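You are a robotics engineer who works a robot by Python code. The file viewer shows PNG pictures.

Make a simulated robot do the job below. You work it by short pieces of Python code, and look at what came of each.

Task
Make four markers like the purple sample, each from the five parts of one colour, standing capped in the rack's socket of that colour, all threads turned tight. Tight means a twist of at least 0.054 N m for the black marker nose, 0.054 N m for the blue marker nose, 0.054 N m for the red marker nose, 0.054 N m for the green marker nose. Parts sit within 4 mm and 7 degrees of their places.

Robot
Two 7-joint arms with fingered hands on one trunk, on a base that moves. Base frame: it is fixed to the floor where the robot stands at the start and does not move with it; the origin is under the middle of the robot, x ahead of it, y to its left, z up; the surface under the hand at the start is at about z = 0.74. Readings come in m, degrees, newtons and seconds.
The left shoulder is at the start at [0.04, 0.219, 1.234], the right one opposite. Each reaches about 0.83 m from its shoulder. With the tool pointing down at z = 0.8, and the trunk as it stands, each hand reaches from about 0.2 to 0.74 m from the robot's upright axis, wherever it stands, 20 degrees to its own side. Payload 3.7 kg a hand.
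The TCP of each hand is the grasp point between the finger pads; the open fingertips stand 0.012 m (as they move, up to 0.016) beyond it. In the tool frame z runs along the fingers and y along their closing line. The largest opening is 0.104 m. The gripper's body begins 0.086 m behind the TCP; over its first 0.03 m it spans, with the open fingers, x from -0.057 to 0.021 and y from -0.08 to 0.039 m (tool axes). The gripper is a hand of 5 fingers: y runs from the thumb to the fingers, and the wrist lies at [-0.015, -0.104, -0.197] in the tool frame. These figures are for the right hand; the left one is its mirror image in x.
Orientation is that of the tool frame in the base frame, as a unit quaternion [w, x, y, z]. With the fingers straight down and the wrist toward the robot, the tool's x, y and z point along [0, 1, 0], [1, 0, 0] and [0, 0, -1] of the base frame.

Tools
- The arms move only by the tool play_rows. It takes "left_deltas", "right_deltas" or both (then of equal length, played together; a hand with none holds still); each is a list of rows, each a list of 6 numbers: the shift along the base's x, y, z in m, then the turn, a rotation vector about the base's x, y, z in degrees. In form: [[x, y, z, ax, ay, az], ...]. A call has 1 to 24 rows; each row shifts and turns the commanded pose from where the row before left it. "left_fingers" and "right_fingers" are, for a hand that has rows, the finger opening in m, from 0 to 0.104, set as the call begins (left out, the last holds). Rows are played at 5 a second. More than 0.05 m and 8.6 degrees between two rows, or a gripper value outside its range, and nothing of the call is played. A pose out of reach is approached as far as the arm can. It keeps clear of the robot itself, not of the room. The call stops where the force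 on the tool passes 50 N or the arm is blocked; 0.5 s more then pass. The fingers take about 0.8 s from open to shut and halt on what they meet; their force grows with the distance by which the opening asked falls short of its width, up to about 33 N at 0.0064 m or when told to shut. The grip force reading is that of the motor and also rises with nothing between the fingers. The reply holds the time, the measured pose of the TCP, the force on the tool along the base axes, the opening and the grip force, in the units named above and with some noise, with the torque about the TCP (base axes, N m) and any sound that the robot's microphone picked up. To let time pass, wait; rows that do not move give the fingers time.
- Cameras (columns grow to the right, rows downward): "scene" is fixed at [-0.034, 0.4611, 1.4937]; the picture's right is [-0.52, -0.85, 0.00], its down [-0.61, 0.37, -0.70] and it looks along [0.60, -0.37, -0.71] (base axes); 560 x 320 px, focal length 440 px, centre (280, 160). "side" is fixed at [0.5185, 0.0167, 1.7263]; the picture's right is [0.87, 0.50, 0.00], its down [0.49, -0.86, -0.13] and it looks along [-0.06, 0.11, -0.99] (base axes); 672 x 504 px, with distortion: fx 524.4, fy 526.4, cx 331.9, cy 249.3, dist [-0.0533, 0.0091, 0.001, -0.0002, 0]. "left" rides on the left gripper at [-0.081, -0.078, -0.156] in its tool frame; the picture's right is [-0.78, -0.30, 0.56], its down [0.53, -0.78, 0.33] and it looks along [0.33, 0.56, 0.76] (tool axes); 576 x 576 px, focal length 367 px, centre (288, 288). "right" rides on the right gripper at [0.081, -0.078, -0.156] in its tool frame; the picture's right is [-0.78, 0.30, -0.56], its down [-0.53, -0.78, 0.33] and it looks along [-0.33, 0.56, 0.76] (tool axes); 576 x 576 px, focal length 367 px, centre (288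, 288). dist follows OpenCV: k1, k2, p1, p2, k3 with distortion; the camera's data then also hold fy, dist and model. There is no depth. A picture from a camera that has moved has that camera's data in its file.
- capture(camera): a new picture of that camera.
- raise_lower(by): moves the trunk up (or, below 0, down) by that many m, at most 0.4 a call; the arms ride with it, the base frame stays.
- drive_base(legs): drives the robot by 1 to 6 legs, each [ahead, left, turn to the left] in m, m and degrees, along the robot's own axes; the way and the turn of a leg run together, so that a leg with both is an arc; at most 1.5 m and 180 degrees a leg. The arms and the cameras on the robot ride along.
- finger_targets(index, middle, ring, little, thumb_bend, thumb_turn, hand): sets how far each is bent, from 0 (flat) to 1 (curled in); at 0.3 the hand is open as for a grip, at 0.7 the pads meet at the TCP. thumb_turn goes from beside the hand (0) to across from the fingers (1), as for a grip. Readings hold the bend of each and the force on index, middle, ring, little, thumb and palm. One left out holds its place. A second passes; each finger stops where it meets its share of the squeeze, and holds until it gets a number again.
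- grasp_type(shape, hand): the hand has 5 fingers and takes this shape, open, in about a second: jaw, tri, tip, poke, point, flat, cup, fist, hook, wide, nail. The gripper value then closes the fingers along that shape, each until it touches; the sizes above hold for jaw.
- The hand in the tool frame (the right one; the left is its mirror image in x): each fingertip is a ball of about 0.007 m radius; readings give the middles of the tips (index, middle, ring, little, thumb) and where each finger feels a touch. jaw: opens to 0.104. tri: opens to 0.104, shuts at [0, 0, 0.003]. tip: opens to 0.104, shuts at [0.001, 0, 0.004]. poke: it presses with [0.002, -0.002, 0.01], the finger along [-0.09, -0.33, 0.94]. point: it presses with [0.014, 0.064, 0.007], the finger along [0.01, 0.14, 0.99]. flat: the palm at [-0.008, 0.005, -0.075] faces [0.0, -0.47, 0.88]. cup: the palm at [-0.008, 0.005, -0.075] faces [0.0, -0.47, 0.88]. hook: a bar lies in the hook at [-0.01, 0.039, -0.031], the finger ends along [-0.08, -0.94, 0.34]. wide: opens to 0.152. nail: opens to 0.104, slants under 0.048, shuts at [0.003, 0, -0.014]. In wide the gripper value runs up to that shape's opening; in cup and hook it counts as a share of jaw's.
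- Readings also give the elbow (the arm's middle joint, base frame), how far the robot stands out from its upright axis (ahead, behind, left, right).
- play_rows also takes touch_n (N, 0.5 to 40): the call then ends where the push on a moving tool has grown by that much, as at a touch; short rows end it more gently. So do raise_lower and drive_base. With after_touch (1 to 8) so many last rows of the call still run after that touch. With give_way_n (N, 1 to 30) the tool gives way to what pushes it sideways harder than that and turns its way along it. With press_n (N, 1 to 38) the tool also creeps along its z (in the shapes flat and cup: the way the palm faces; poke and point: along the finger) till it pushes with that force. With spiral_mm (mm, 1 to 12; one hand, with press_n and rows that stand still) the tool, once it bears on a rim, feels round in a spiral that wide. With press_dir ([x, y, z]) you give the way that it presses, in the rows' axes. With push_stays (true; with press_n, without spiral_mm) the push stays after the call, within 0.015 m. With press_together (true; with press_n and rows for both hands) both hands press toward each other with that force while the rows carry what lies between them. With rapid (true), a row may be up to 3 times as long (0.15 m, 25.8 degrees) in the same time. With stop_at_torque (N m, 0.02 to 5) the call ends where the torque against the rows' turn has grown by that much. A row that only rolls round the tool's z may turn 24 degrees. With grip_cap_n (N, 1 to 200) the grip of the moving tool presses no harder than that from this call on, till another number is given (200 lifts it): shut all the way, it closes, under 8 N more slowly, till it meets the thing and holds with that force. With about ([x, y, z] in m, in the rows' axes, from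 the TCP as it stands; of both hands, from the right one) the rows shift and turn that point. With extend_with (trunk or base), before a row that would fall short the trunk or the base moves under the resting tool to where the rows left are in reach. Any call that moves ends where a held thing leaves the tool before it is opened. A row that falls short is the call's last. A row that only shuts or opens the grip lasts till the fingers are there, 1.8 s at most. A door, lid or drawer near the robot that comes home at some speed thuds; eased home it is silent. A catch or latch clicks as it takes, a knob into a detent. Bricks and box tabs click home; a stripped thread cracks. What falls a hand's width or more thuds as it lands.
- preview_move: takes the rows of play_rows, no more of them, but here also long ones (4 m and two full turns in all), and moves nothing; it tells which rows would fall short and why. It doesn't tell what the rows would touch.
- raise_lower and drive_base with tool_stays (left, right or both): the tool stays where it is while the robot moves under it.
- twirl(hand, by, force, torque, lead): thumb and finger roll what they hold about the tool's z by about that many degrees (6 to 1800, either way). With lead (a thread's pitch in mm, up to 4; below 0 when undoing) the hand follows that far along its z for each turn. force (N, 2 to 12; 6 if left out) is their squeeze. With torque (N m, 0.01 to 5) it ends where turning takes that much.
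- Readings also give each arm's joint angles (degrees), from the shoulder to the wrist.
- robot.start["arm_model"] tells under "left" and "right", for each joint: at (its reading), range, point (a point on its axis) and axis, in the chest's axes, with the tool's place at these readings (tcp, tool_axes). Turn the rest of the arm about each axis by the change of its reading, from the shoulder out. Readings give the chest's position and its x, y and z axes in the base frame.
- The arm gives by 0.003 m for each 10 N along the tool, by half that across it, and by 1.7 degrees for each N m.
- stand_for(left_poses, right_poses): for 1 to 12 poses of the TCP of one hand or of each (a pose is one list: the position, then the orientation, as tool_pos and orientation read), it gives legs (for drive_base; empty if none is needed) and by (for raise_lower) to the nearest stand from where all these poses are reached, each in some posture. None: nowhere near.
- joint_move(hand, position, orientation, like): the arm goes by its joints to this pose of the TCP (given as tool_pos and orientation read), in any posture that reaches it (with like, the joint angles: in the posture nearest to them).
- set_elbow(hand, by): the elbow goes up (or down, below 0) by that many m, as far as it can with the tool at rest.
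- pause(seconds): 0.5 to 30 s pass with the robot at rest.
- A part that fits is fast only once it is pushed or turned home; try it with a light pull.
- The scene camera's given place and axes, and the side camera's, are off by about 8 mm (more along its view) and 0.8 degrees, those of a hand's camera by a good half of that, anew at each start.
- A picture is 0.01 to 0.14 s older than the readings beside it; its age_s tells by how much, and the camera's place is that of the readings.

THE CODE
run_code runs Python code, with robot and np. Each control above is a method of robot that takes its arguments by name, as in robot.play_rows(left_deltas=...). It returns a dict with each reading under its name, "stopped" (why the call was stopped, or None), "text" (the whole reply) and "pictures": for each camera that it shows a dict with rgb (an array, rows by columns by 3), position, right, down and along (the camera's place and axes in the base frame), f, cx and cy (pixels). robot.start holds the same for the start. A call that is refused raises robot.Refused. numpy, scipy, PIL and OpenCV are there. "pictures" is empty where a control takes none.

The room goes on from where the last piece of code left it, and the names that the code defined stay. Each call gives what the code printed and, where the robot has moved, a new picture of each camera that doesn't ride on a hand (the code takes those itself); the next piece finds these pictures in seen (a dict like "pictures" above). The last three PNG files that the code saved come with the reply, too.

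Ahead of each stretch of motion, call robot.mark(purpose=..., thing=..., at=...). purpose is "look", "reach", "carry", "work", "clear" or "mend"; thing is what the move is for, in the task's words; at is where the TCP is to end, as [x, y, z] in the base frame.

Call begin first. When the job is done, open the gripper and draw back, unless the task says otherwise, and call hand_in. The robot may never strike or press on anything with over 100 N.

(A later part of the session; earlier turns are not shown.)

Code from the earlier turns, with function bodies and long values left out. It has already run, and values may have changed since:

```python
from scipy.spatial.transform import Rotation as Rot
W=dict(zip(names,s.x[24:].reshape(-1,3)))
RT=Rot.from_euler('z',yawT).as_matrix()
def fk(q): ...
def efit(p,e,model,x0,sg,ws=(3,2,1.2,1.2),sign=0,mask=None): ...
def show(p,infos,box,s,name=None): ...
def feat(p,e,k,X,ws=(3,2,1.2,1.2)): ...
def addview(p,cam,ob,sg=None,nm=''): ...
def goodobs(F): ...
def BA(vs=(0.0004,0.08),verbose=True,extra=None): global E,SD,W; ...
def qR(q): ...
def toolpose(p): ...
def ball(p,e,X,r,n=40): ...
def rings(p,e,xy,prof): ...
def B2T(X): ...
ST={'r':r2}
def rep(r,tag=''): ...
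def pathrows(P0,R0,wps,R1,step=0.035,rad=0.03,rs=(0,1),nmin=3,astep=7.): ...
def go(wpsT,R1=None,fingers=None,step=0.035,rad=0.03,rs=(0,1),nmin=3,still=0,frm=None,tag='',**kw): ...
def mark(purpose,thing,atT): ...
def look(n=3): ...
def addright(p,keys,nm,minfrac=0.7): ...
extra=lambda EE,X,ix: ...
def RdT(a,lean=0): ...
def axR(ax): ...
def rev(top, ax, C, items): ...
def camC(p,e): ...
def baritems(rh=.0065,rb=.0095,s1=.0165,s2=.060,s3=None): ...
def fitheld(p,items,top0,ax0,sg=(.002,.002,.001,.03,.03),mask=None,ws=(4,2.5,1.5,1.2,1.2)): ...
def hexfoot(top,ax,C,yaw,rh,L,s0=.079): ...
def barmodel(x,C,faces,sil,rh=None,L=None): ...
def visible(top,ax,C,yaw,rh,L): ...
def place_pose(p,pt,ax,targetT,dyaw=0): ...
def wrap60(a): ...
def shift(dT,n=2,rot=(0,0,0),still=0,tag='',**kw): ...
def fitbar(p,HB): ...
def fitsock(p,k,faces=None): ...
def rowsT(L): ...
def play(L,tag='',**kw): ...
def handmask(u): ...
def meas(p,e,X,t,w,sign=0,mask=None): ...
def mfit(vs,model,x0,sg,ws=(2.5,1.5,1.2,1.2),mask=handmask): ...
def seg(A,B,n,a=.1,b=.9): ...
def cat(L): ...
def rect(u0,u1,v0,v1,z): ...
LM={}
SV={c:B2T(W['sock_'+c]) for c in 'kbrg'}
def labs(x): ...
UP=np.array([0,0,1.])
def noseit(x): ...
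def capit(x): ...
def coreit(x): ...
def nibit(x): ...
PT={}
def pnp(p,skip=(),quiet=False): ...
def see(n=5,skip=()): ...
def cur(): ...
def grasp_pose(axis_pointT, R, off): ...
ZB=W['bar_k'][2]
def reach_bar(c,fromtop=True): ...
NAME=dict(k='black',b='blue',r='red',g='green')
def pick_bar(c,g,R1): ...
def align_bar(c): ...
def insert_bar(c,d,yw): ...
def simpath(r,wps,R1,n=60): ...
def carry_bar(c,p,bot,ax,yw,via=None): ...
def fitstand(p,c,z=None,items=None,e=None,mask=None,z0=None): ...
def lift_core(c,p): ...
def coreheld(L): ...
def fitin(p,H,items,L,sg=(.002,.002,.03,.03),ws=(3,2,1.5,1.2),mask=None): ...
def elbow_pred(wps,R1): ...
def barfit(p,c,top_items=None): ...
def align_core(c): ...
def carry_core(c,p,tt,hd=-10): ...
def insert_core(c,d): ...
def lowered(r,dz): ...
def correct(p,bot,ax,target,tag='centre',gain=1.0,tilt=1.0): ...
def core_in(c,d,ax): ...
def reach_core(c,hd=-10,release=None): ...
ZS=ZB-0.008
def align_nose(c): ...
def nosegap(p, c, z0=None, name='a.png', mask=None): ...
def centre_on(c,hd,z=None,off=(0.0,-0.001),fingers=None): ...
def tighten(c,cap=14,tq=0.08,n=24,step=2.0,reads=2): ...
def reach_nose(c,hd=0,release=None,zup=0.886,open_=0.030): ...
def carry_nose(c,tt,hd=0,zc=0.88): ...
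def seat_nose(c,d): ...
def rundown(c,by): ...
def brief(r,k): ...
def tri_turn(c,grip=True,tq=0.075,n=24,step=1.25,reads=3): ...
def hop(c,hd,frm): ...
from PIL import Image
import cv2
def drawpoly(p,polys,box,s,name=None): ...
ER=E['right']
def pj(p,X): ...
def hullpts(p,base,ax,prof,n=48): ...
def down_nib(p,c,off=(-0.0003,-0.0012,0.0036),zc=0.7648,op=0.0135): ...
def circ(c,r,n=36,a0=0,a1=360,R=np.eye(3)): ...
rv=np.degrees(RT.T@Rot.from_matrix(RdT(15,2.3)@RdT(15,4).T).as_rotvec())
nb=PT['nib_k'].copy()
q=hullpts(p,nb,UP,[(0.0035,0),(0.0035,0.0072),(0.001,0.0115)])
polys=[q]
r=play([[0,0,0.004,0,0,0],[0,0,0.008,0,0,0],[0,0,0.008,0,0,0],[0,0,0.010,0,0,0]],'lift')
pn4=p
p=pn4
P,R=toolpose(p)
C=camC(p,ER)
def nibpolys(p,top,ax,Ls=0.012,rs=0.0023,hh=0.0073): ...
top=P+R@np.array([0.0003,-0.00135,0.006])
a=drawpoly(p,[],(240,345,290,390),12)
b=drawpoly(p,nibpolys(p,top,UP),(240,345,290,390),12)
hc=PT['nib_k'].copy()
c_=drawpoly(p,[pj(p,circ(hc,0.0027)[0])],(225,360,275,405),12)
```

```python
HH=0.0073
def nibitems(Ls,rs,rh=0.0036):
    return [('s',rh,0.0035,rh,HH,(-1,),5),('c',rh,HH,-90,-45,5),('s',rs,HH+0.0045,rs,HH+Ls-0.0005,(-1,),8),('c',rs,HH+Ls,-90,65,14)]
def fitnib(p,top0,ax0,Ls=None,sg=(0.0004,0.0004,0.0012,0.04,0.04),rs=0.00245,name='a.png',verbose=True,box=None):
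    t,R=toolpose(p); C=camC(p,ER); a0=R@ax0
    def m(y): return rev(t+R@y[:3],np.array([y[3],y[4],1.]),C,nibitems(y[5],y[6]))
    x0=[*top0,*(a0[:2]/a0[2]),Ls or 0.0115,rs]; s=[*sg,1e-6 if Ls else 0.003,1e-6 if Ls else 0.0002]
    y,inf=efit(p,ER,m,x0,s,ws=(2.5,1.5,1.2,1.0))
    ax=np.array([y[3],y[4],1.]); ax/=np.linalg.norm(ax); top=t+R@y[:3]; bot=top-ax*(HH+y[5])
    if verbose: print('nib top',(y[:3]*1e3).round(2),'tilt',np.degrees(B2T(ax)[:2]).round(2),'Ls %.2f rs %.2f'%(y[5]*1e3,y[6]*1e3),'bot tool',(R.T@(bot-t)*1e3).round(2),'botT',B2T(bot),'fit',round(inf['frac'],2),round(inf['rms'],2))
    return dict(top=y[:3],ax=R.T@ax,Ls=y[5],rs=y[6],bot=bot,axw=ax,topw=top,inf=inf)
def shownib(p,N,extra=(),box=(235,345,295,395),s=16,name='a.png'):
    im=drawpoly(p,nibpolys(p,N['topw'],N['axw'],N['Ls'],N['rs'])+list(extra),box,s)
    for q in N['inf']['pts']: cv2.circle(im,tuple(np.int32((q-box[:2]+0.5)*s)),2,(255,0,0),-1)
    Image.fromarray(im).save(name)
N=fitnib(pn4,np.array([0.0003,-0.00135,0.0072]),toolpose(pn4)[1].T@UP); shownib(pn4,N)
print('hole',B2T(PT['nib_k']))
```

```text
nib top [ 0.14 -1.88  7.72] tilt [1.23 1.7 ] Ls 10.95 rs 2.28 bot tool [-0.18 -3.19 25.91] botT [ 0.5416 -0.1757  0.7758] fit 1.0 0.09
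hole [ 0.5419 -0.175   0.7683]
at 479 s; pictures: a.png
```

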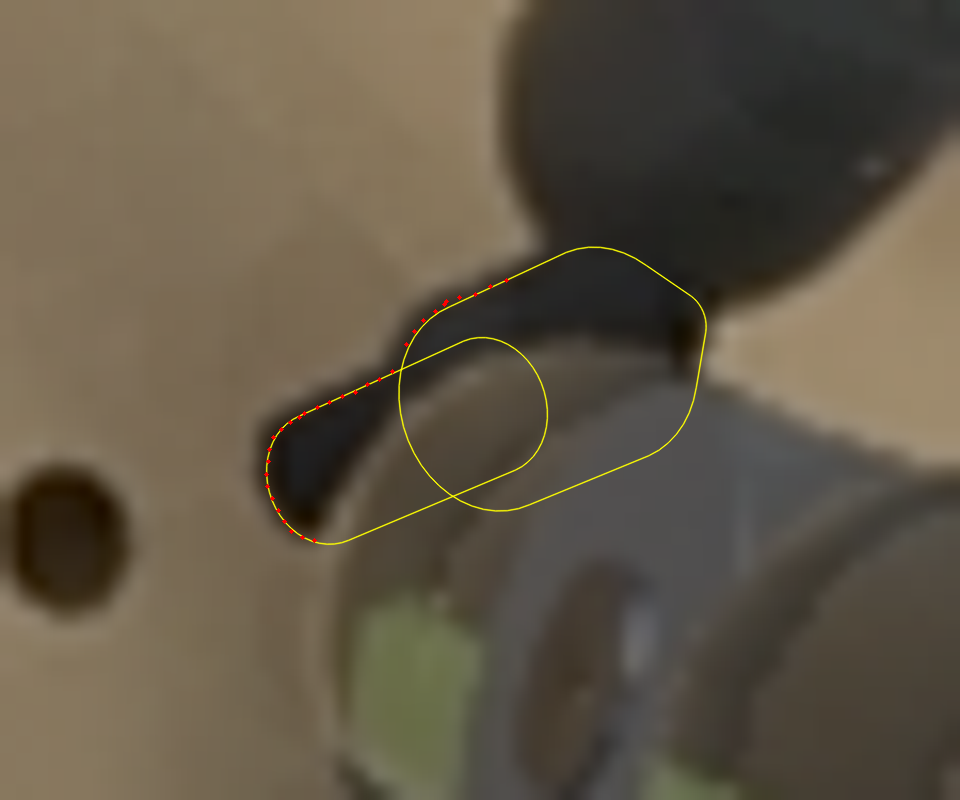

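```python
ZN=0.8627; LS=0.011
def carry_nib(c,p,N,hd,h=0.004,tilt=0.7):
    t,R=toolpose(p); Rt=RT.T@R; h0=np.degrees(np.arctan2(Rt[1,1],Rt[0,1]))
    a=N['axw']*tilt+UP*(1-tilt); a/=np.linalg.norm(a)
    P1,R1=place_pose(p,N['bot'],a,[SV[c][0],SV[c][1],ZN+h],hd-h0); tT=B2T(t)
    mark('carry',NAME[c]+' marker nib',P1-[0,0,h+0.010])
    wp=[[tT[0],tT[1],tT[2]+0.012],[P1[0]+0.06,P1[1]+np.clip(tT[1]-P1[1],-0.05,0.05),0.895],[P1[0]+0.004,P1[1],P1[2]+0.014],P1]
    assert elbow_pred(wp,R1)>-0.335
    r=go(wp,R1,rad=0.035,step=0.028,frm=(t,R),rs=(0.1,0.85),tag='carry'); print('aim',P1)
    return r
r=carry_nib('k',pn4,N,10)
print(r['right_fingertips'][0],r['right_fingertips'][4])
p=see(8); pn5=p
N=fitnib(p,N['top'],N['ax'],Ls=LS)
Cn=W['sock_k'].copy(); Cn[2]=ZN
shownib(p,N,[pj(p,circ(Cn,0.00315)[0]),pj(p,circ(Cn,0.00465)[0])],box=(215,345,295,415),s=13)
drawpoly(p,[],(150,320,330,460),6,'b.png');
```

```text
elbow will be [ 0.148 -0.144  0.922] min v -0.275 q [  10.    8.  -31.  125.  -14. -100.   40.]
carry t 481.6 stop None | T [0.4474 0.0122 0.893 ] hd 10.2 tilt [3.31 1.39] | F [ 0.1 -0.1 -0.1] M [ 0.01 -0.   -0.01] | w 0.0009 g 5.3 [4.5, 0.1, 0.0, 0.0, 4.6, 0.0] | elb [ 0.146 -0.192  0.929]
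    right_touch : [[0.0011, 0.0024, 0.0059], None, None, None, [-0.0001, -0.0046, 0.0056]]
    right joints allow a turn about the tool's z of : [60.0, -240.0]
aim [0.4476 0.0101 0.8928]
[0.0006, 0.0071, 0.0044] [0.0003, -0.0096, 0.0033]
pnp n 267 in 0.99 d [ 0.28  0.73 -0.92] [-0.   -0.03  0.02] tool [0.4471 0.0116 0.8937]
nib top [ 0.06 -2.02  7.62] tilt [ 2.7  -4.19] Ls 11.00 rs 2.45 bot tool [ 1.31 -3.78 25.79] botT [0.4447 0.0128 0.8677] fit 0.62 0.18
at 482 s; pictures: scene, side, a.png, b.png
```

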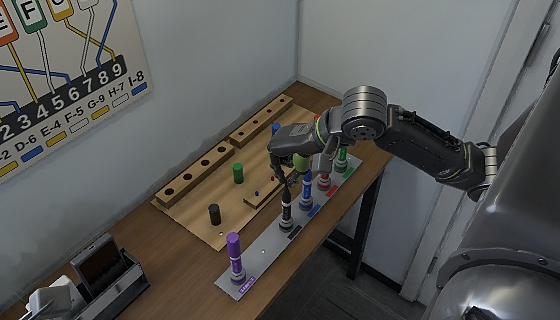

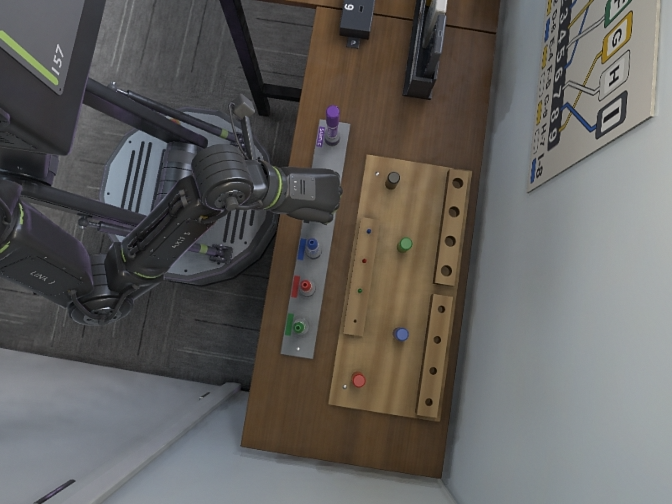

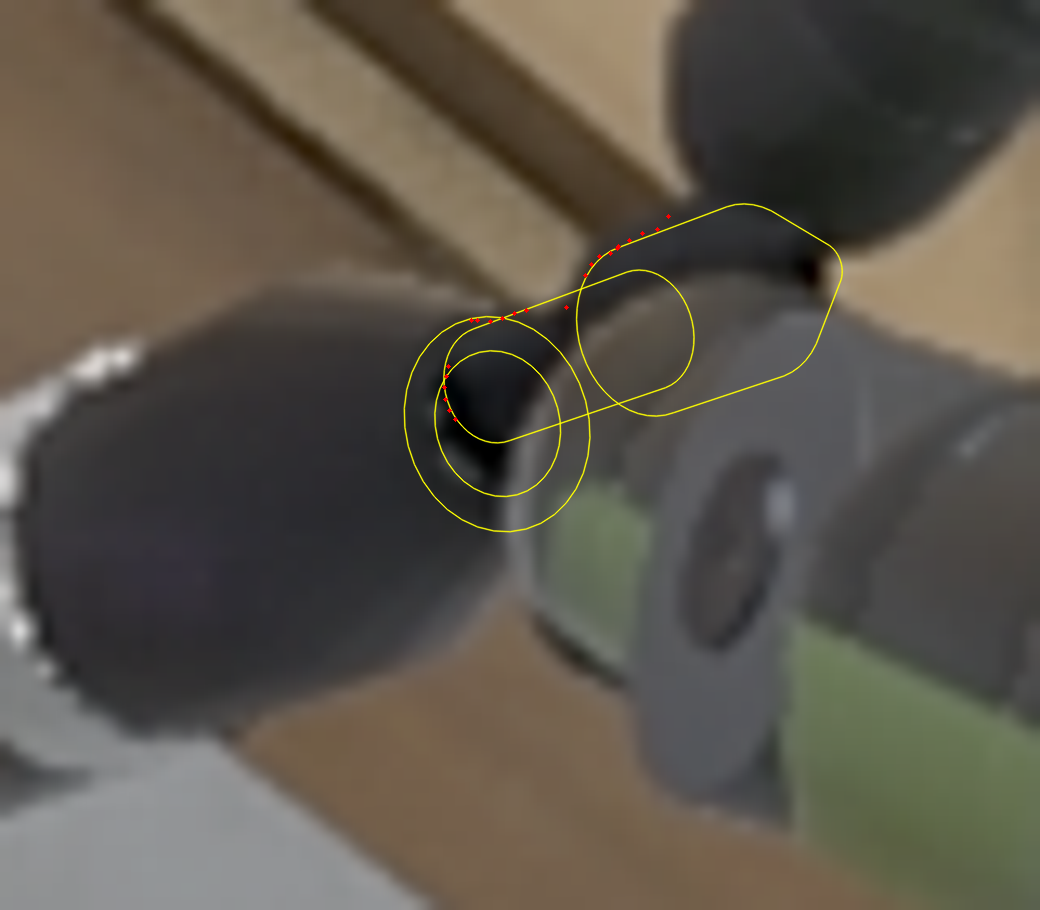

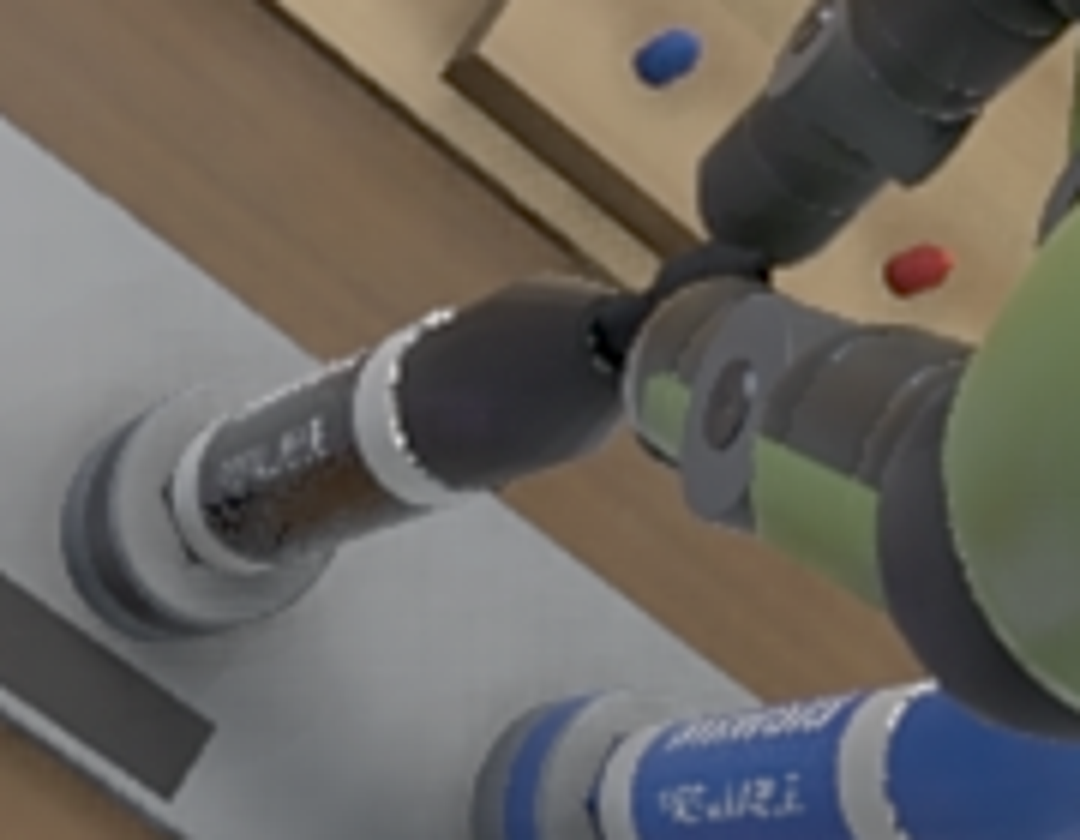

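```python
N4=fitnib(pn4,np.array([0.0003,-0.00135,0.0072]),toolpose(pn4)[1].T@UP,Ls=LS)
def held(p,N):
    t,R=toolpose(p); M=dict(N); M['topw']=t+R@N['top']; M['axw']=R@N['ax']; M['bot']=M['topw']-M['axw']*(HH+N['Ls']); return M
N=held(pn5,N4); print('bot',B2T(N['bot']),'tilt',np.degrees(B2T(N['axw'])[:2]))
x=nosegap(pn5,'k',0.0,name=None)
sk=W['sock_k']; topb=np.array([x[0],x[1],ZB]); ax=topb-np.array([x[2],x[3],sk[2]-.01]); ax/=np.linalg.norm(ax)
Cn=topb+ax*(ZN-ZB); print('nose top',B2T(Cn))
box=(235,350,290,400)
a=drawpoly(pn4,nibpolys(pn4,N4['topw'],N4['axw'],LS,0.00235),box,11)
b=drawpoly(pn5,nibpolys(pn5,N['topw'],N['axw'],LS,0.00235)+[pj(p,circ(Cn,0.00315)[0]),pj(p,circ(Cn,0.00465)[0])],box,11)
q=dict(pn5); q['rgb']=pn5['rgb']*2.2
Image.fromarray(np.vstack([np.hstack([a,b]),np.hstack([drawpoly(pn4,[],box,11),drawpoly(q,[],box,11)])])).save('a.png')
```

```text
nib top [ 0.11 -1.77  8.15] tilt [0.45 2.88] Ls 11.00 rs 2.45 bot tool [-0.64 -2.95 26.39] botT [ 0.542  -0.176   0.7754] fit 1.0 0.15
bot [0.4459 0.011  0.8671] tilt [-0.2216  1.6521]
k gap mm 0.52 top off [-0.0263  0.1469] 0.75
nose top [0.446  0.0101 0.8627]
at 482 s; pictures: a.png
```

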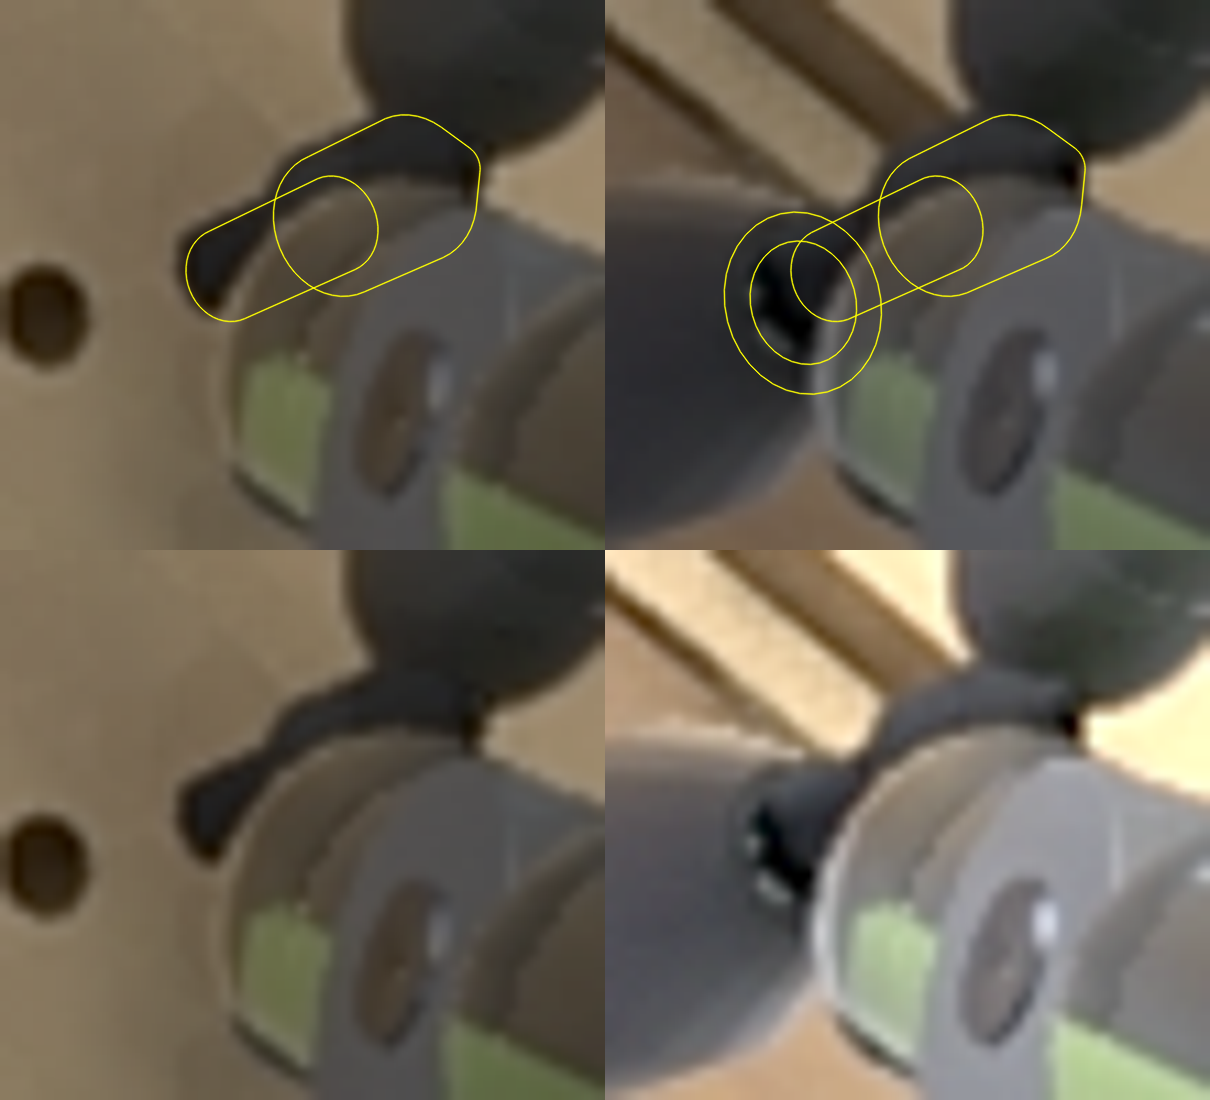

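```python
Nk=dict(N4); Nk['top']=np.array([0.00012,-0.00182,0.0079]); b_=np.array([-0.0004,-0.00307,0.02615]); a_=Nk['top']-b_; Nk['ax']=a_/np.linalg.norm(a_)
def nosetop(p,c):
    x=nosegap(p,c,0.0,name=None); sk=W['sock_'+c]; topb=np.array([x[0],x[1],ZB]); ax=topb-np.array([x[2],x[3],sk[2]-.01]); ax/=np.linalg.norm(ax)
    return topb+ax*(ZN-ZB)
def chk(c,N0,n=6,gain=2.0):
    p=see(n); N=held(p,N0); Cn=nosetop(p,c); d=B2T(N['bot'])-B2T(Cn); print('shank end - bore mm',(d*1e3).round(2),'tilt',np.degrees(B2T(N['axw'])[:2]).round(2))
    q=dict(p); q['rgb']=p['rgb']*gain; box=(232,345,292,405)
    Image.fromarray(np.hstack([drawpoly(q,nibpolys(p,N['topw'],N['axw'],LS,0.00235)+[pj(p,circ(Cn,0.00315)[0]),pj(p,circ(Cn,0.00465)[0])],box,10),drawpoly(q,[],box,10)])).save('a.png')
    return p,N,Cn,d
N=held(pn5,Nk); d=B2T(N['bot'])-B2T(Cn); print(d)
mark('work','black marker nib',[0.4475,0.0105,0.878])
r=play([[-d[0],-d[1],-0.001,0,0,0],[0,0,0.002+0.001-d[2],0,0,0]],'centre')
p,N,Cn,d=chk('k',Nk)
```

```text
[-0.0003  0.0012  0.0047]
centre t 482.3 stop None | T [0.4472 0.0115 0.8915] hd 10.3 tilt [3.31 1.4 ] | F [ 0.1 -0.   0.3] M [ 0.03  0.01 -0.03] | w 0.0009 g 5.3 [4.6, 0.0, 0.1, 0.0, 4.5, 0.0] | elb [ 0.144 -0.191  0.933]
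    right_touch : [[0.0005, 0.0019, 0.0058], None, None, None, [0.0004, -0.0044, 0.0063]]
    right joints allow a turn about the tool's z of : [60.0, -240.0]
pnp n 266 in 0.99 d [ 0.3  -0.01 -0.88] [-0.02 -0.13 -0.03] tool [0.447  0.0105 0.8914]
k gap mm 0.34 top off [-0.1181  0.1141] 0.74
shank end - bore mm [-0.3   0.16  2.45] tilt [0.18 0.96]
at 482 s; pictures: scene, side, a.png
```

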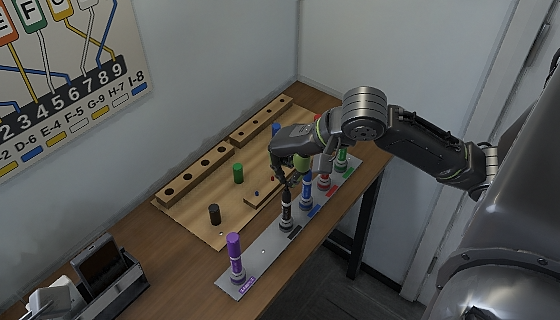

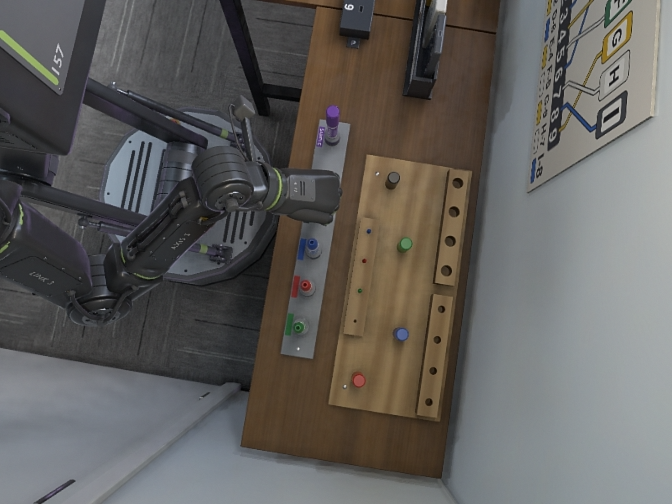

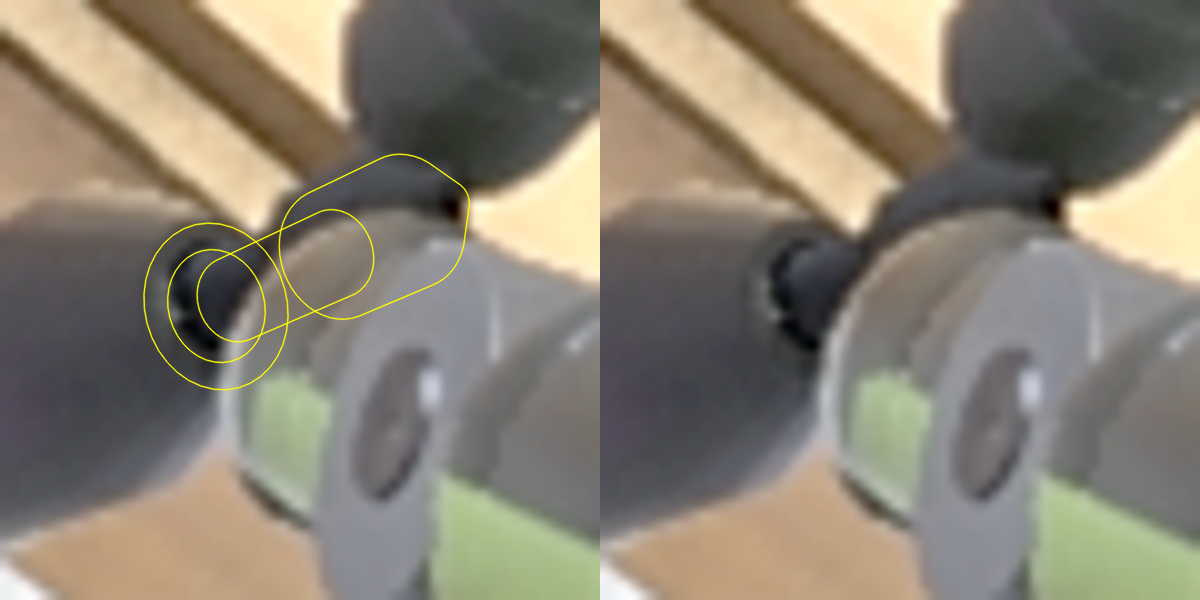

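```python
z0=B2T(np.array(ST['r']['right_tool_pos']))[2]
r=play([[0.0002,-0.0001,-0.0015,0,0,0]]+[[0,0,-0.0015,0,0,0]]*9,'insert',touch_n=2.0)
print('sunk',z0-B2T(np.array(r['right_tool_pos']))[2]); print(r['right_fingertips'][0],r['right_fingertips'][4]); print(r['text'][-300:])
p,N,Cn,d=chk('k',Nk)
```

```text
insert t 485.0 stop stopped in row 10 (right hand): the force on the tool changed by as much as was asked; the commanded pose now lies on the row's line, as far along as the tool got | T [0.4484 0.0101 0.8774] hd 10.2 tilt [3.29 1.23] | F [-0.3  0.   1.4] M [0.01 0.04 0.04] | w 0.001 g 5.5 [5.3, 0.0, 0.1, 0.1, 4.9, 0.0] | elb [ 0.136 -0.194  0.93 ]
    right_touch : [[0.0002, 0.0019, 0.0061], None, None, None, [0.0, -0.0054, 0.0055]]
    right joints allow a turn about the tool's z of : [60.0, -240.0]
    heard : snap
    stopped in row 10 (right hand) : the force on the tool changed by as much as was asked; the commanded pose now lies on the row's line, as far along as the tool got
sunk 0.014100000000000001
[0.0006, 0.0071, 0.0044] [0.0003, -0.0096, 0.0033]
osition: [-0.0059, 0.1165, 1.2319]
chest axes: [[0.9275, 0.3739, -0.0011], [-0.3739, 0.9275, -0.0012], [0.0006, 0.0016, 1.0]]
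heard: snap
stopped in row 10 (right hand): the force on the tool changed by as much as was asked; the commanded pose now lies on the row's line, as far along as the tool got
pnp n 254 in 1.00 d [-0.21 -0.36 -0.76] [ 0.01 -0.05 -0.03] tool [0.4476 0.0103 0.8787]
k gap mm 0.15 top off [0.0889 0.2732] 0.77
shank end - bore mm [  0.1   -0.23 -10.33] tilt [0.13 0.95]
at 485 s; pictures: scene, side, a.png
```

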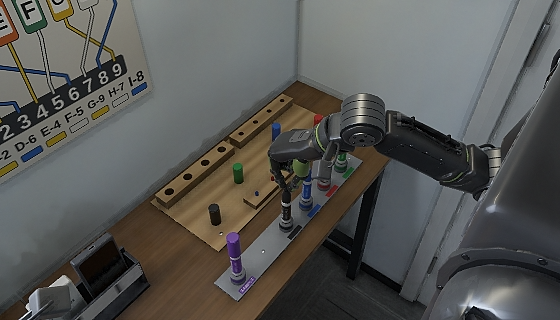

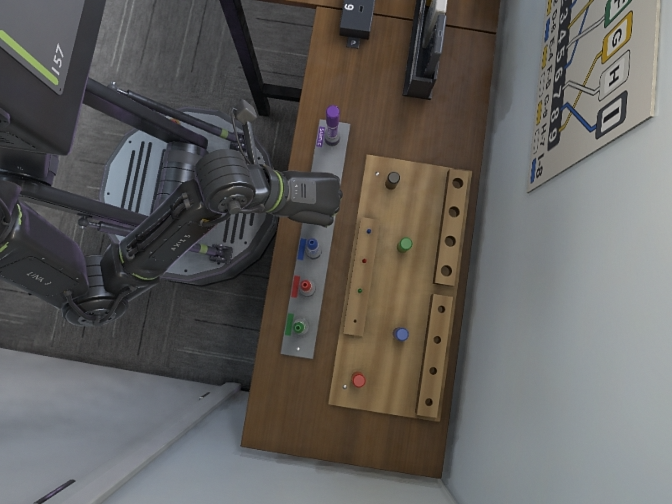

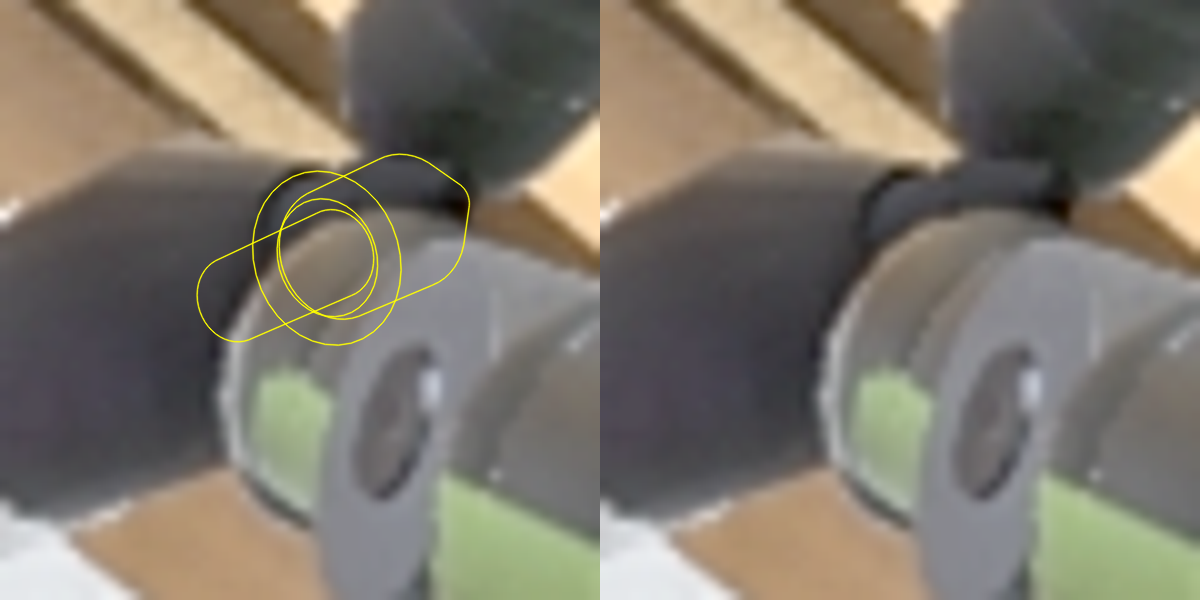

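```python
r=play([[0]*6]*3,'press',press_n=4,press_dir=[0,0,-1]); zp=B2T(np.array(r['right_tool_pos']))[2]
p=see(5); pa=p
r=play([[0,0,0.002,0,0,0],[0,0,0.002,0,0,0]],'pull'); print('rose',B2T(np.array(r['right_tool_pos']))[2]-zp)
p=see(5); pb=p
box=(150,340,310,440)
Image.fromarray(np.vstack([drawpoly(pa,[],box,6),drawpoly(pb,[],box,6)])).save('a.png')
```

```text
press t 485.8 stop None | T [0.4488 0.0105 0.8773] hd 10.2 tilt [3.29 1.23] | F [-0.4 -0.6  3.9] M [-0.    0.02  0.  ] | w 0.001 g 4.7 [6.0, 0.0, 0.1, 0.0, 5.7, 0.0] | elb [ 0.136 -0.194  0.93 ]
    left_mean force : [-0.15, -0.08, 0.0]
    right_mean force : [0.13, -0.05, 2.49]
    right_touch : [[0.0014, 0.0027, 0.0056], None, None, None, [-0.0001, -0.0055, 0.005]]
    right joints allow a turn about the tool's z of : [60.0, -240.0]
pnp n 250 in 1.00 d [ 0.43  0.94 -1.61] [-0.04  0.03 -0.03] tool [0.4482 0.0098 0.8783]
pull t 486.6 stop None | T [0.4492 0.0107 0.8803] hd 10.2 tilt [3.38 1.3 ] | F [-1.  -0.8 -0.5] M [ 0.01 -0.01  0.  ] | w 0.0009 g 4.5 [4.0, 0.0, 0.0, 0.0, 4.0, 0.0] | elb [ 0.136 -0.193  0.932]
    right_touch : [[0.0009, 0.0021, 0.0058], None, None, None, [0.0006, -0.0046, 0.0055]]
    right joints allow a turn about the tool's z of : [60.0, -240.0]
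rose 0.0030000000000000027
pnp n 254 in 1.00 d [-0.69 -0.19 -0.12] [-0.04 -0.06 -0.  ] tool [0.4475 0.0097 0.8801]
at 487 s; pictures: scene, side, a.png
```

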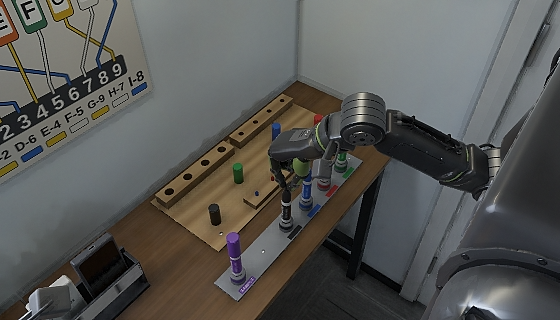

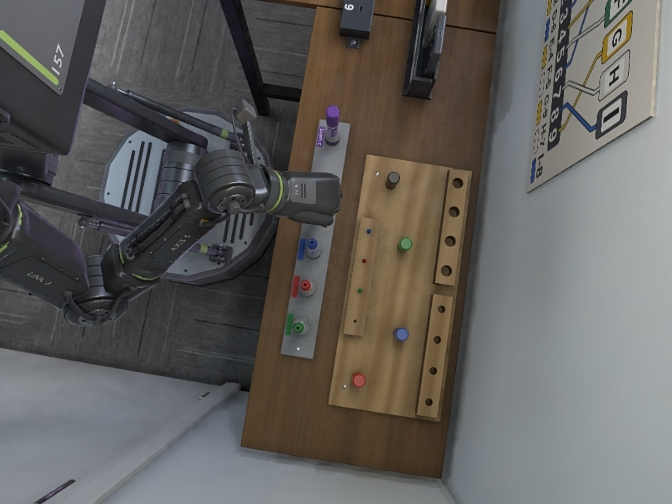

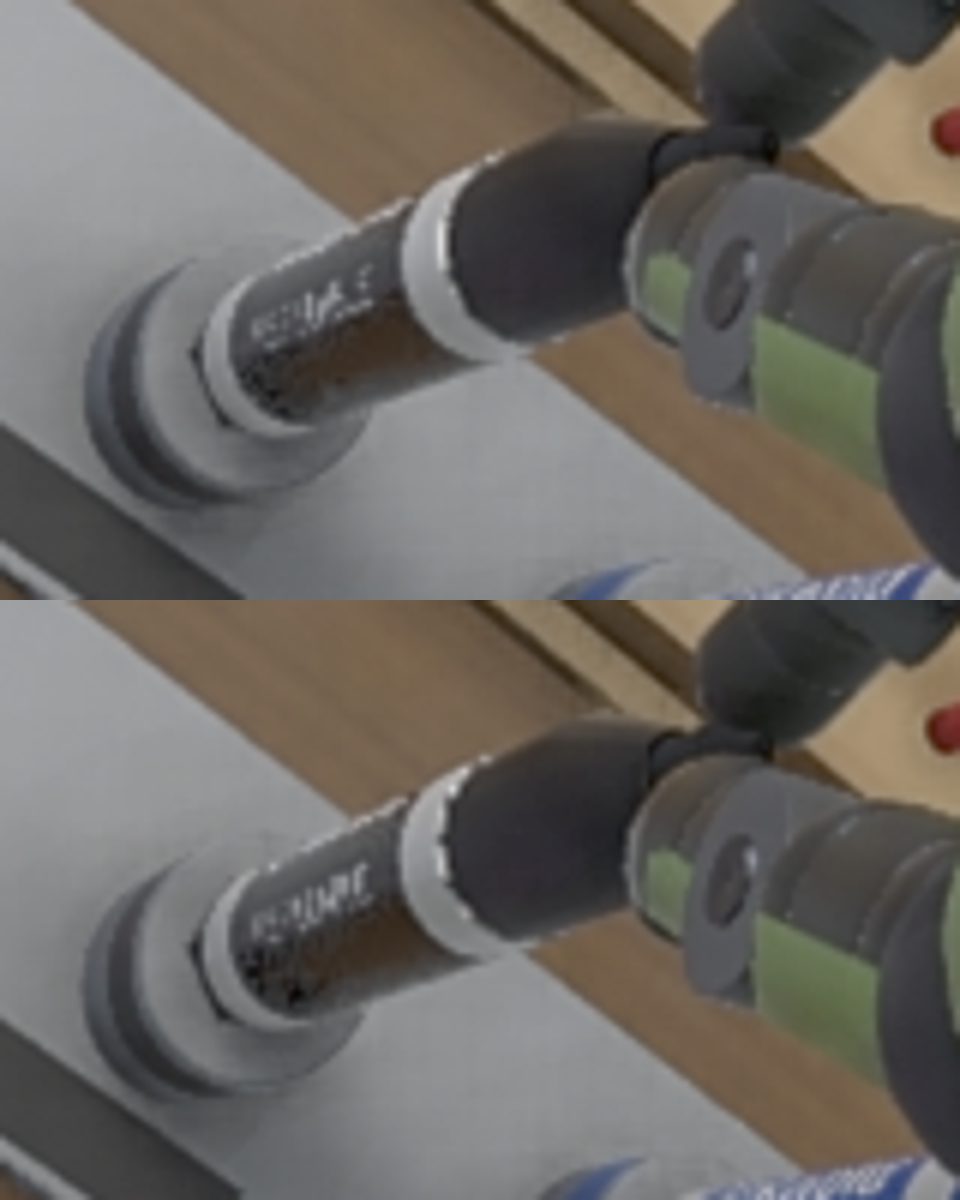

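```python
BIT=[('c',.0095,.0165,-60,40,16),('c',.0095,.0614,-60,65,16),('c',.0095,.0697,-60,65,12),('s',.0095,.02,.0095,.058,(1,-1),14)]
def barz(p,c,z0=None):
    x,inf=fitstand(p,c,z=None,items=BIT,z0=z0); return x[2]
print(barz(pa,'k'),barz(pb,'k'))
for q in (pa,pb):
    t,R=toolpose(q); C=camC(q,ER)
    x,inf=fitstand(q,'k',z=None,items=BIT); print('barrel top in tool',(R.T@(x-t)*1e3).round(2))
```

```text
k top-socket [ 5.1866 -3.4325 63.2138] foot [ 3.5707 -2.2127] 0.9
k top-socket [ 5.9613 -4.6144 61.1003] foot [ 4.5784 -2.9944] 0.9
0.8297707701431991 0.8276573111843348
k top-socket [ 5.1866 -3.4325 63.2138] foot [ 3.5707 -2.2127] 0.9
barrel top in tool [-4.47 -0.74 48.53]
k top-socket [ 5.9613 -4.6144 61.1003] foot [ 4.5784 -2.9944] 0.9
barrel top in tool [-5.79  0.38 52.53]
at 487 s; pictures: none, as the robot has not moved
```

```python
def pshift(pa,pb,X,hw=14):
    u=pj(pa,X)[0]; x,y=int(u[0]),int(u[1])
    A=pa['rgb'].mean(2).astype(np.float32); B=pb['rgb'].mean(2).astype(np.float32)
    A=cv2.GaussianBlur(A,(0,0),0.8); B=cv2.GaussianBlur(B,(0,0),0.8)
    T_=A[y-hw:y+hw,x-hw:x+hw]; Wm=np.float32([[1,0,x-hw],[0,1,y-hw]])
    _,Wm=cv2.findTransformECC(T_,B,Wm,cv2.MOTION_TRANSLATION,(3,100,1e-6),None,1)
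    return Wm[:,2]-[x-hw,y-hw]
def rose(pa,pb,c):
    sk=W['sock_'+c]; C=camC(pa,ER); d=(C-sk)*[1,1,0]; d/=np.linalg.norm(d); out=[]
    for z in (ZS-0.004,ZB-0.061):
        X=np.array([sk[0],sk[1],z])+0.0095*d
        s=pshift(pa,pb,X,9); e=s-(pj(pb,X)[0]-pj(pa,X)[0]); g=(pj(pb,X+[0,0,0.001])[0]-pj(pb,X)[0])
        out.append(e@g/(g@g))
    print('marker rose mm',np.round(out,2),'hand rose mm',round((toolpose(pb)[0][2]-toolpose(pa)[0][2])*1e3,2),'hand side',np.round((B2T(toolpose(pb)[0])-B2T(toolpose(pa)[0]))[:2]*1e3,2)); return out
rose(pa,pb,'k')
```

```text
marker rose mm [0.34 0.92] hand rose mm 1.83 hand side [-0.73 -0.13]
at 487 s; pictures: none, as the robot has not moved
```

```python
def leave_nib(c):
    r=play([[0,0,-0.0013,0,0,0]]*2,'set down',touch_n=2.0)
    tT=B2T(np.array(r['right_tool_pos']))
    mark('clear',NAME[c]+' marker nib',[tT[0],tT[1],0.898])
    return play([[0]*6],'open',right_fingers=0.018)
def to_nib(c,hd):
    t,R=cur(); tT=B2T(t); R1=RdT(hd,2.3); nb=B2T(PT['nib_'+c]); g=grasp_pose([nb[0],nb[1],0.7675],R1,[0.0003,-0.0012,0.0055])
    mark('reach',NAME[c]+' marker nib',g)
    wp=[[tT[0],tT[1],0.902],[0.50,tT[1]+(g[1]-tT[1])*0.55,0.895],[g[0],g[1],0.84],[g[0],g[1],0.786]]
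    assert elbow_pred(wp,R1)>-0.335
    r=go(wp,R1,step=0.03,rad=0.03,rs=(0.15,0.8),frm=(t,R),tag='to nib')
    p=see(8); P,R=toolpose(p); X=PT['nib_'+c].copy(); X[2]=0.759
    q=hullpts(p,X,UP,[(0.0035,0),(0.0035,0.0072),(0.001,0.0115)])
    drawpoly(p,[q+0.0],(235,325,325,415),9,'a.png'); X[2]=0.7675
    print('nib in tool',(R.T@(X-P)*1e3).round(2),r['right_fingertips'][0],r['right_fingertips'][4]); return p
leave_nib('k')
p=to_nib('g',8)
Image.fromarray(np.clip(p['rgb'],0,255).astype(np.uint8)).resize((864,864),Image.LANCZOS).save('b.png')
```

```text
set down t 487.3 stop None | T [0.4474 0.0096 0.8779] hd 10.2 tilt [3.45 1.22] | F [-0.3 -0.5  1.8] M [ 0.01  0.01 -0.03] | w 0.0009 g 4.9 [4.9, 0.1, 0.1, 0.1, 4.8, 0.0] | elb [ 0.138 -0.194  0.932]
    right_touch : [[0.0011, 0.0026, 0.0064], None, None, None, [0.0, -0.0049, 0.0064]]
    right joints allow a turn about the tool's z of : [60.0, -240.0]
open t 488.8 stop None | T [0.4476 0.0106 0.8774] hd 10.2 tilt [3.38 1.3 ] | F [-0.4  0.4  0.8] M [ 0.03 -0.   -0.01] | w 0.0173 g 0.1 [0.1, 0.0, 0.0, 0.1, 0.0, 0.0] | elb [ 0.138 -0.194  0.932]
    left_mean force : [-0.03, -0.01, 0.08]
    right_mean force : [0.01, -0.15, 0.42]
    right joints allow a turn about the tool's z of : [60.0, -240.0]
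pnp n 257 in 0.98 d [-0.02  0.63  0.48] [-0.03 -0.03  0.01] tool [0.4476 0.01   0.8783]
elbow will be [ 0.157 -0.199  0.938] min v -0.215 q [ 11.  18. -16.  97.   1. -70.  33.]
to nib t 491.4 stop None | T [ 0.5448 -0.1199  0.7832] hd 7.9 tilt [2.17 0.4 ] | F [ 0.2 -0.9 -0.4] M [ 0.02  0.   -0.02] | w 0.0174 g 0.0 [0.1, 0.0, 0.0, 0.1, 0.0, 0.1] | elb [ 0.153 -0.234  0.951]
    right joints allow a turn about the tool's z of : [180.0, -150.0]
pnp n 252 in 0.96 d [-0.38 -0.57  0.1 ] [-0.02  0.07  0.09] tool [ 0.5435 -0.1199  0.7849]
nib in tool [ 0.14 -2.49 17.28] [-0.0008, 0.0165, 0.0046] [0.0002, -0.0168, 0.0032]
at 491 s; pictures: scene, side, a.png, b.png
```

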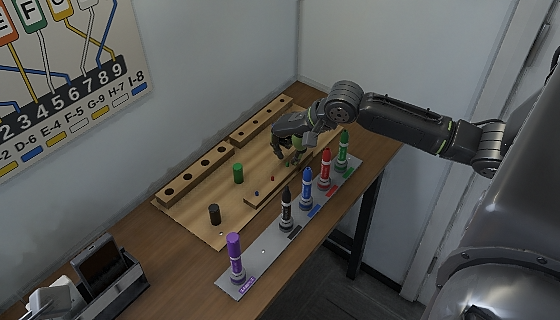

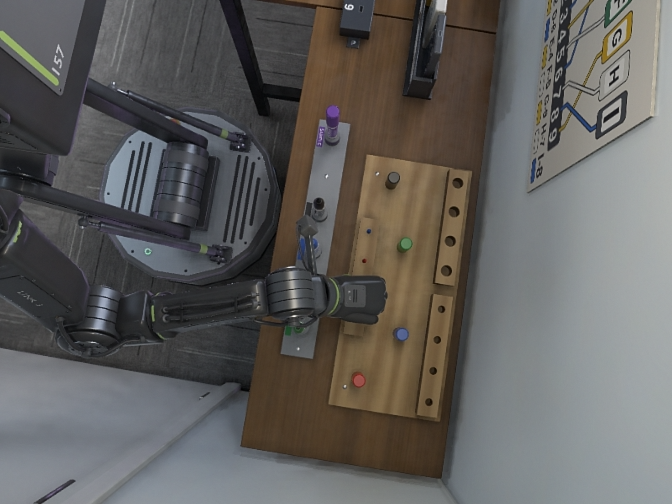

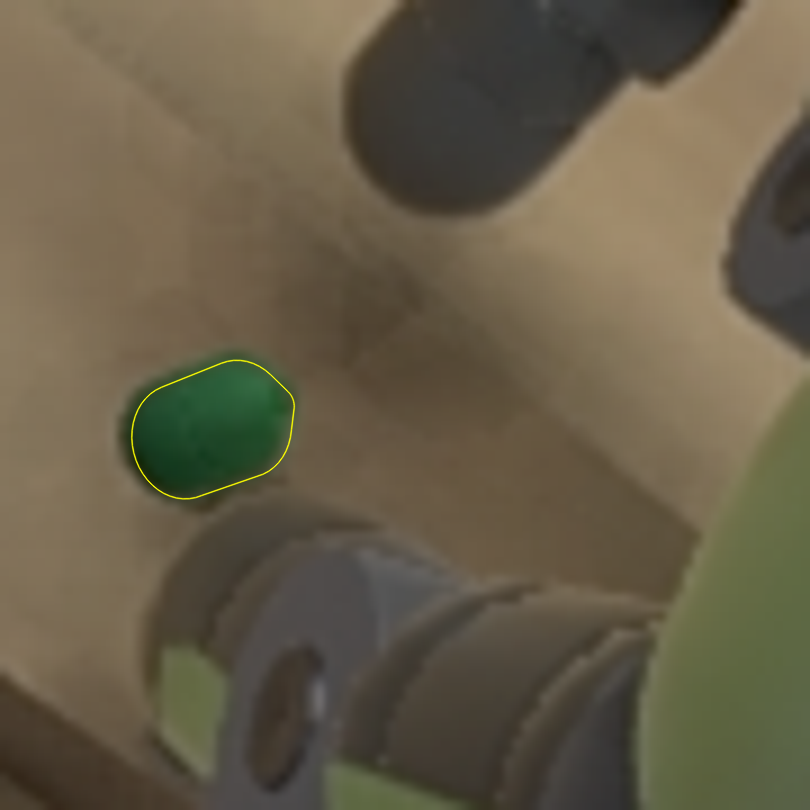

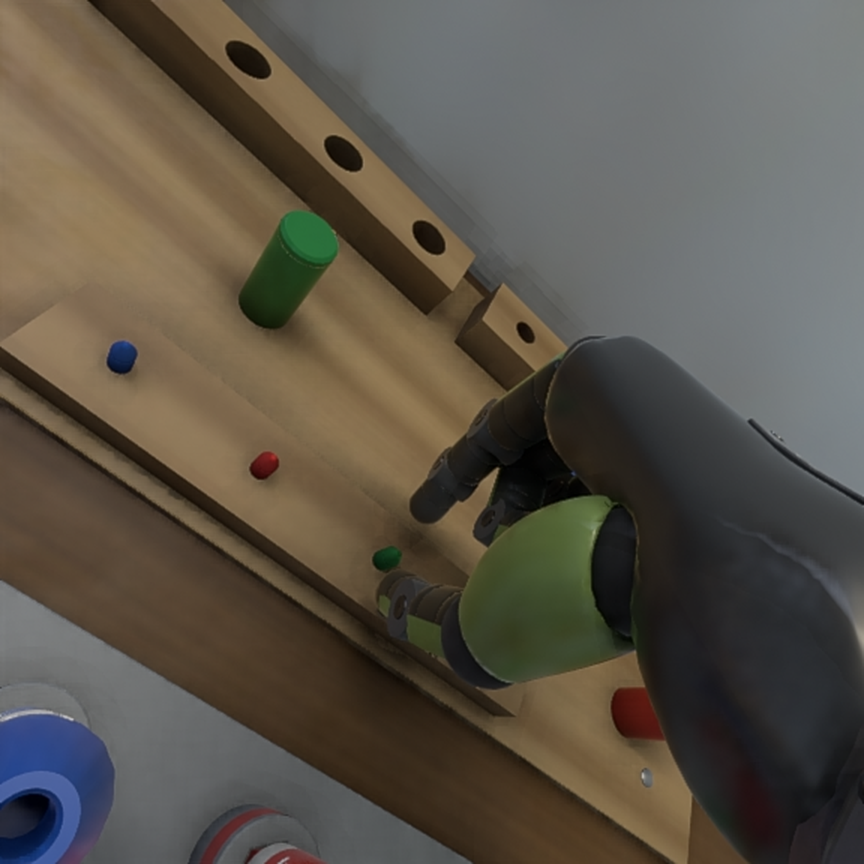

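```python
def pick_nib(c,p):
    P,R=toolpose(p); nb=PT['nib_'+c].copy(); nb[2]=0.7675
    d=RT.T@(nb-R@np.array([0.0003,-0.0014,0.0055])-P); print('shift',np.round(d*1000,2)); z1=d[2]+0.004
    rows=[[d[0],d[1],z1*0.5,0,0,0],[0,0,z1*0.5,0,0,0]]+[[0,0,-0.0015,0,0,0]]*5
    r=play(rows,'down',right_fingers=0.0135,touch_n=3.0); assert r['stopped']
    assert B2T(np.array(r['right_tool_pos']))[2]<0.7757
    r=play([[0]*6]*2,'pinch',right_fingers=0.0,grip_cap_n=5,press_n=3,press_dir=[0,0,-1]); print(r['right_fingertips'][0],r['right_fingertips'][4])
    f=r['right_fingertips']; assert 0.0155<f[0][1]-f[4][1]<0.020
    del LM['nib_'+c]
    mark('carry',NAME[c]+' marker nib',[SV[c][0],SV[c][1],0.878])
    r=play([[0,0,0.004,0,0,0],[0,0,0.008,0,0,0],[0,0,0.008,0,0,0],[0,0,0.010,0,0,0]],'lift'); print(r['right_fingertips'][0],r['right_fingertips'][4])
    p=see(8); tc=[t_ for t_ in r['right_touch'] if t_]; mid=np.mean(tc,0); print('mid',mid)
    N=fitnib(p,np.array([0.0002,(r['right_fingertips'][0][1]+r['right_fingertips'][4][1])/2-0.0004,0.0076]),toolpose(p)[1].T@UP,Ls=LS,rs=0.00232); shownib(p,N)
    return p,N
pg,Ng=pick_nib('g',p)
```

```text
shift [ -0.59  -0.2  -11.81]
down t 493.4 stop stopped in row 7 (right hand): the force on the tool changed by as much as was asked; the commanded pose now lies on the row's line, as far along as the tool got | T [ 0.5432 -0.1207  0.7732] hd 7.9 tilt [2.19 0.56] | F [ 0.3 -0.3  0.8] M [-0.    0.02  0.02] | w 0.0117 g 0.1 [0.1, 0.0, 0.1, 0.0, 0.5, 0.0] | elb [ 0.15  -0.231  0.95 ]
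    right_touch : [None, None, None, None, [0.0041, -0.018, 0.0127]]
    right joints allow a turn about the tool's z of : [170.0, -140.0]
    stopped in row 7 (right hand) : the force on the tool changed by as much as was asked; the commanded pose now lies on the row's line, as far along as the tool got
pinch t 494.9 stop None | T [ 0.5423 -0.1206  0.7733] hd 7.9 tilt [2.19 0.56] | F [-0.4  0.1  3. ] M [0.03 0.02 0.  ] | w 0.0027 g 5.3 [4.6, 0.0, 0.0, 0.0, 7.0, 0.1] | elb [ 0.15  -0.231  0.95 ]
    left_mean force : [-0.33, -0.19, -0.32]
    right_mean force : [-0.49, -0.15, 2.01]
    right_touch : [[0.0017, 0.0029, 0.0042], None, None, None, [0.0008, -0.0073, 0.0069]]
    right joints allow a turn about the tool's z of : [90.0, -130.0]
[0.0018, 0.0083, 0.0037] [0.0002, -0.0103, 0.003]
lift t 496.2 stop None | T [ 0.5423 -0.1201  0.8012] hd 7.9 tilt [2.19 0.56] | F [1.5 0.6 0.3] M [ 0.02  0.   -0.01] | w 0.0042 g 2.9 [3.0, 0.1, 0.0, 0.0, 2.8, 0.1] | elb [ 0.154 -0.239  0.952]
    right_touch : [[0.0023, 0.0026, 0.0049], None, None, None, [0.0009, -0.0037, 0.0049]]
    right joints allow a turn about the tool's z of : [190.0, -180.0]
[0.0012, 0.0083, 0.0039] [0.0002, -0.0103, 0.003]
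pnp n 266 in 0.98 d [-0.3   0.2  -0.23] [ 0.02 -0.01  0.08] tool [ 0.5423 -0.1205  0.8015]
mid [ 0.0016 -0.0006  0.0049]
nib top [-1.62 -1.77  7.79] tilt [-0.35 -1.13] Ls 11.00 rs 2.32 bot tool [-1.34 -2.35 26.08] botT [ 0.5412 -0.1219  0.7753] fit 0.59 0.35
at 496 s; pictures: scene, side, a.png
```

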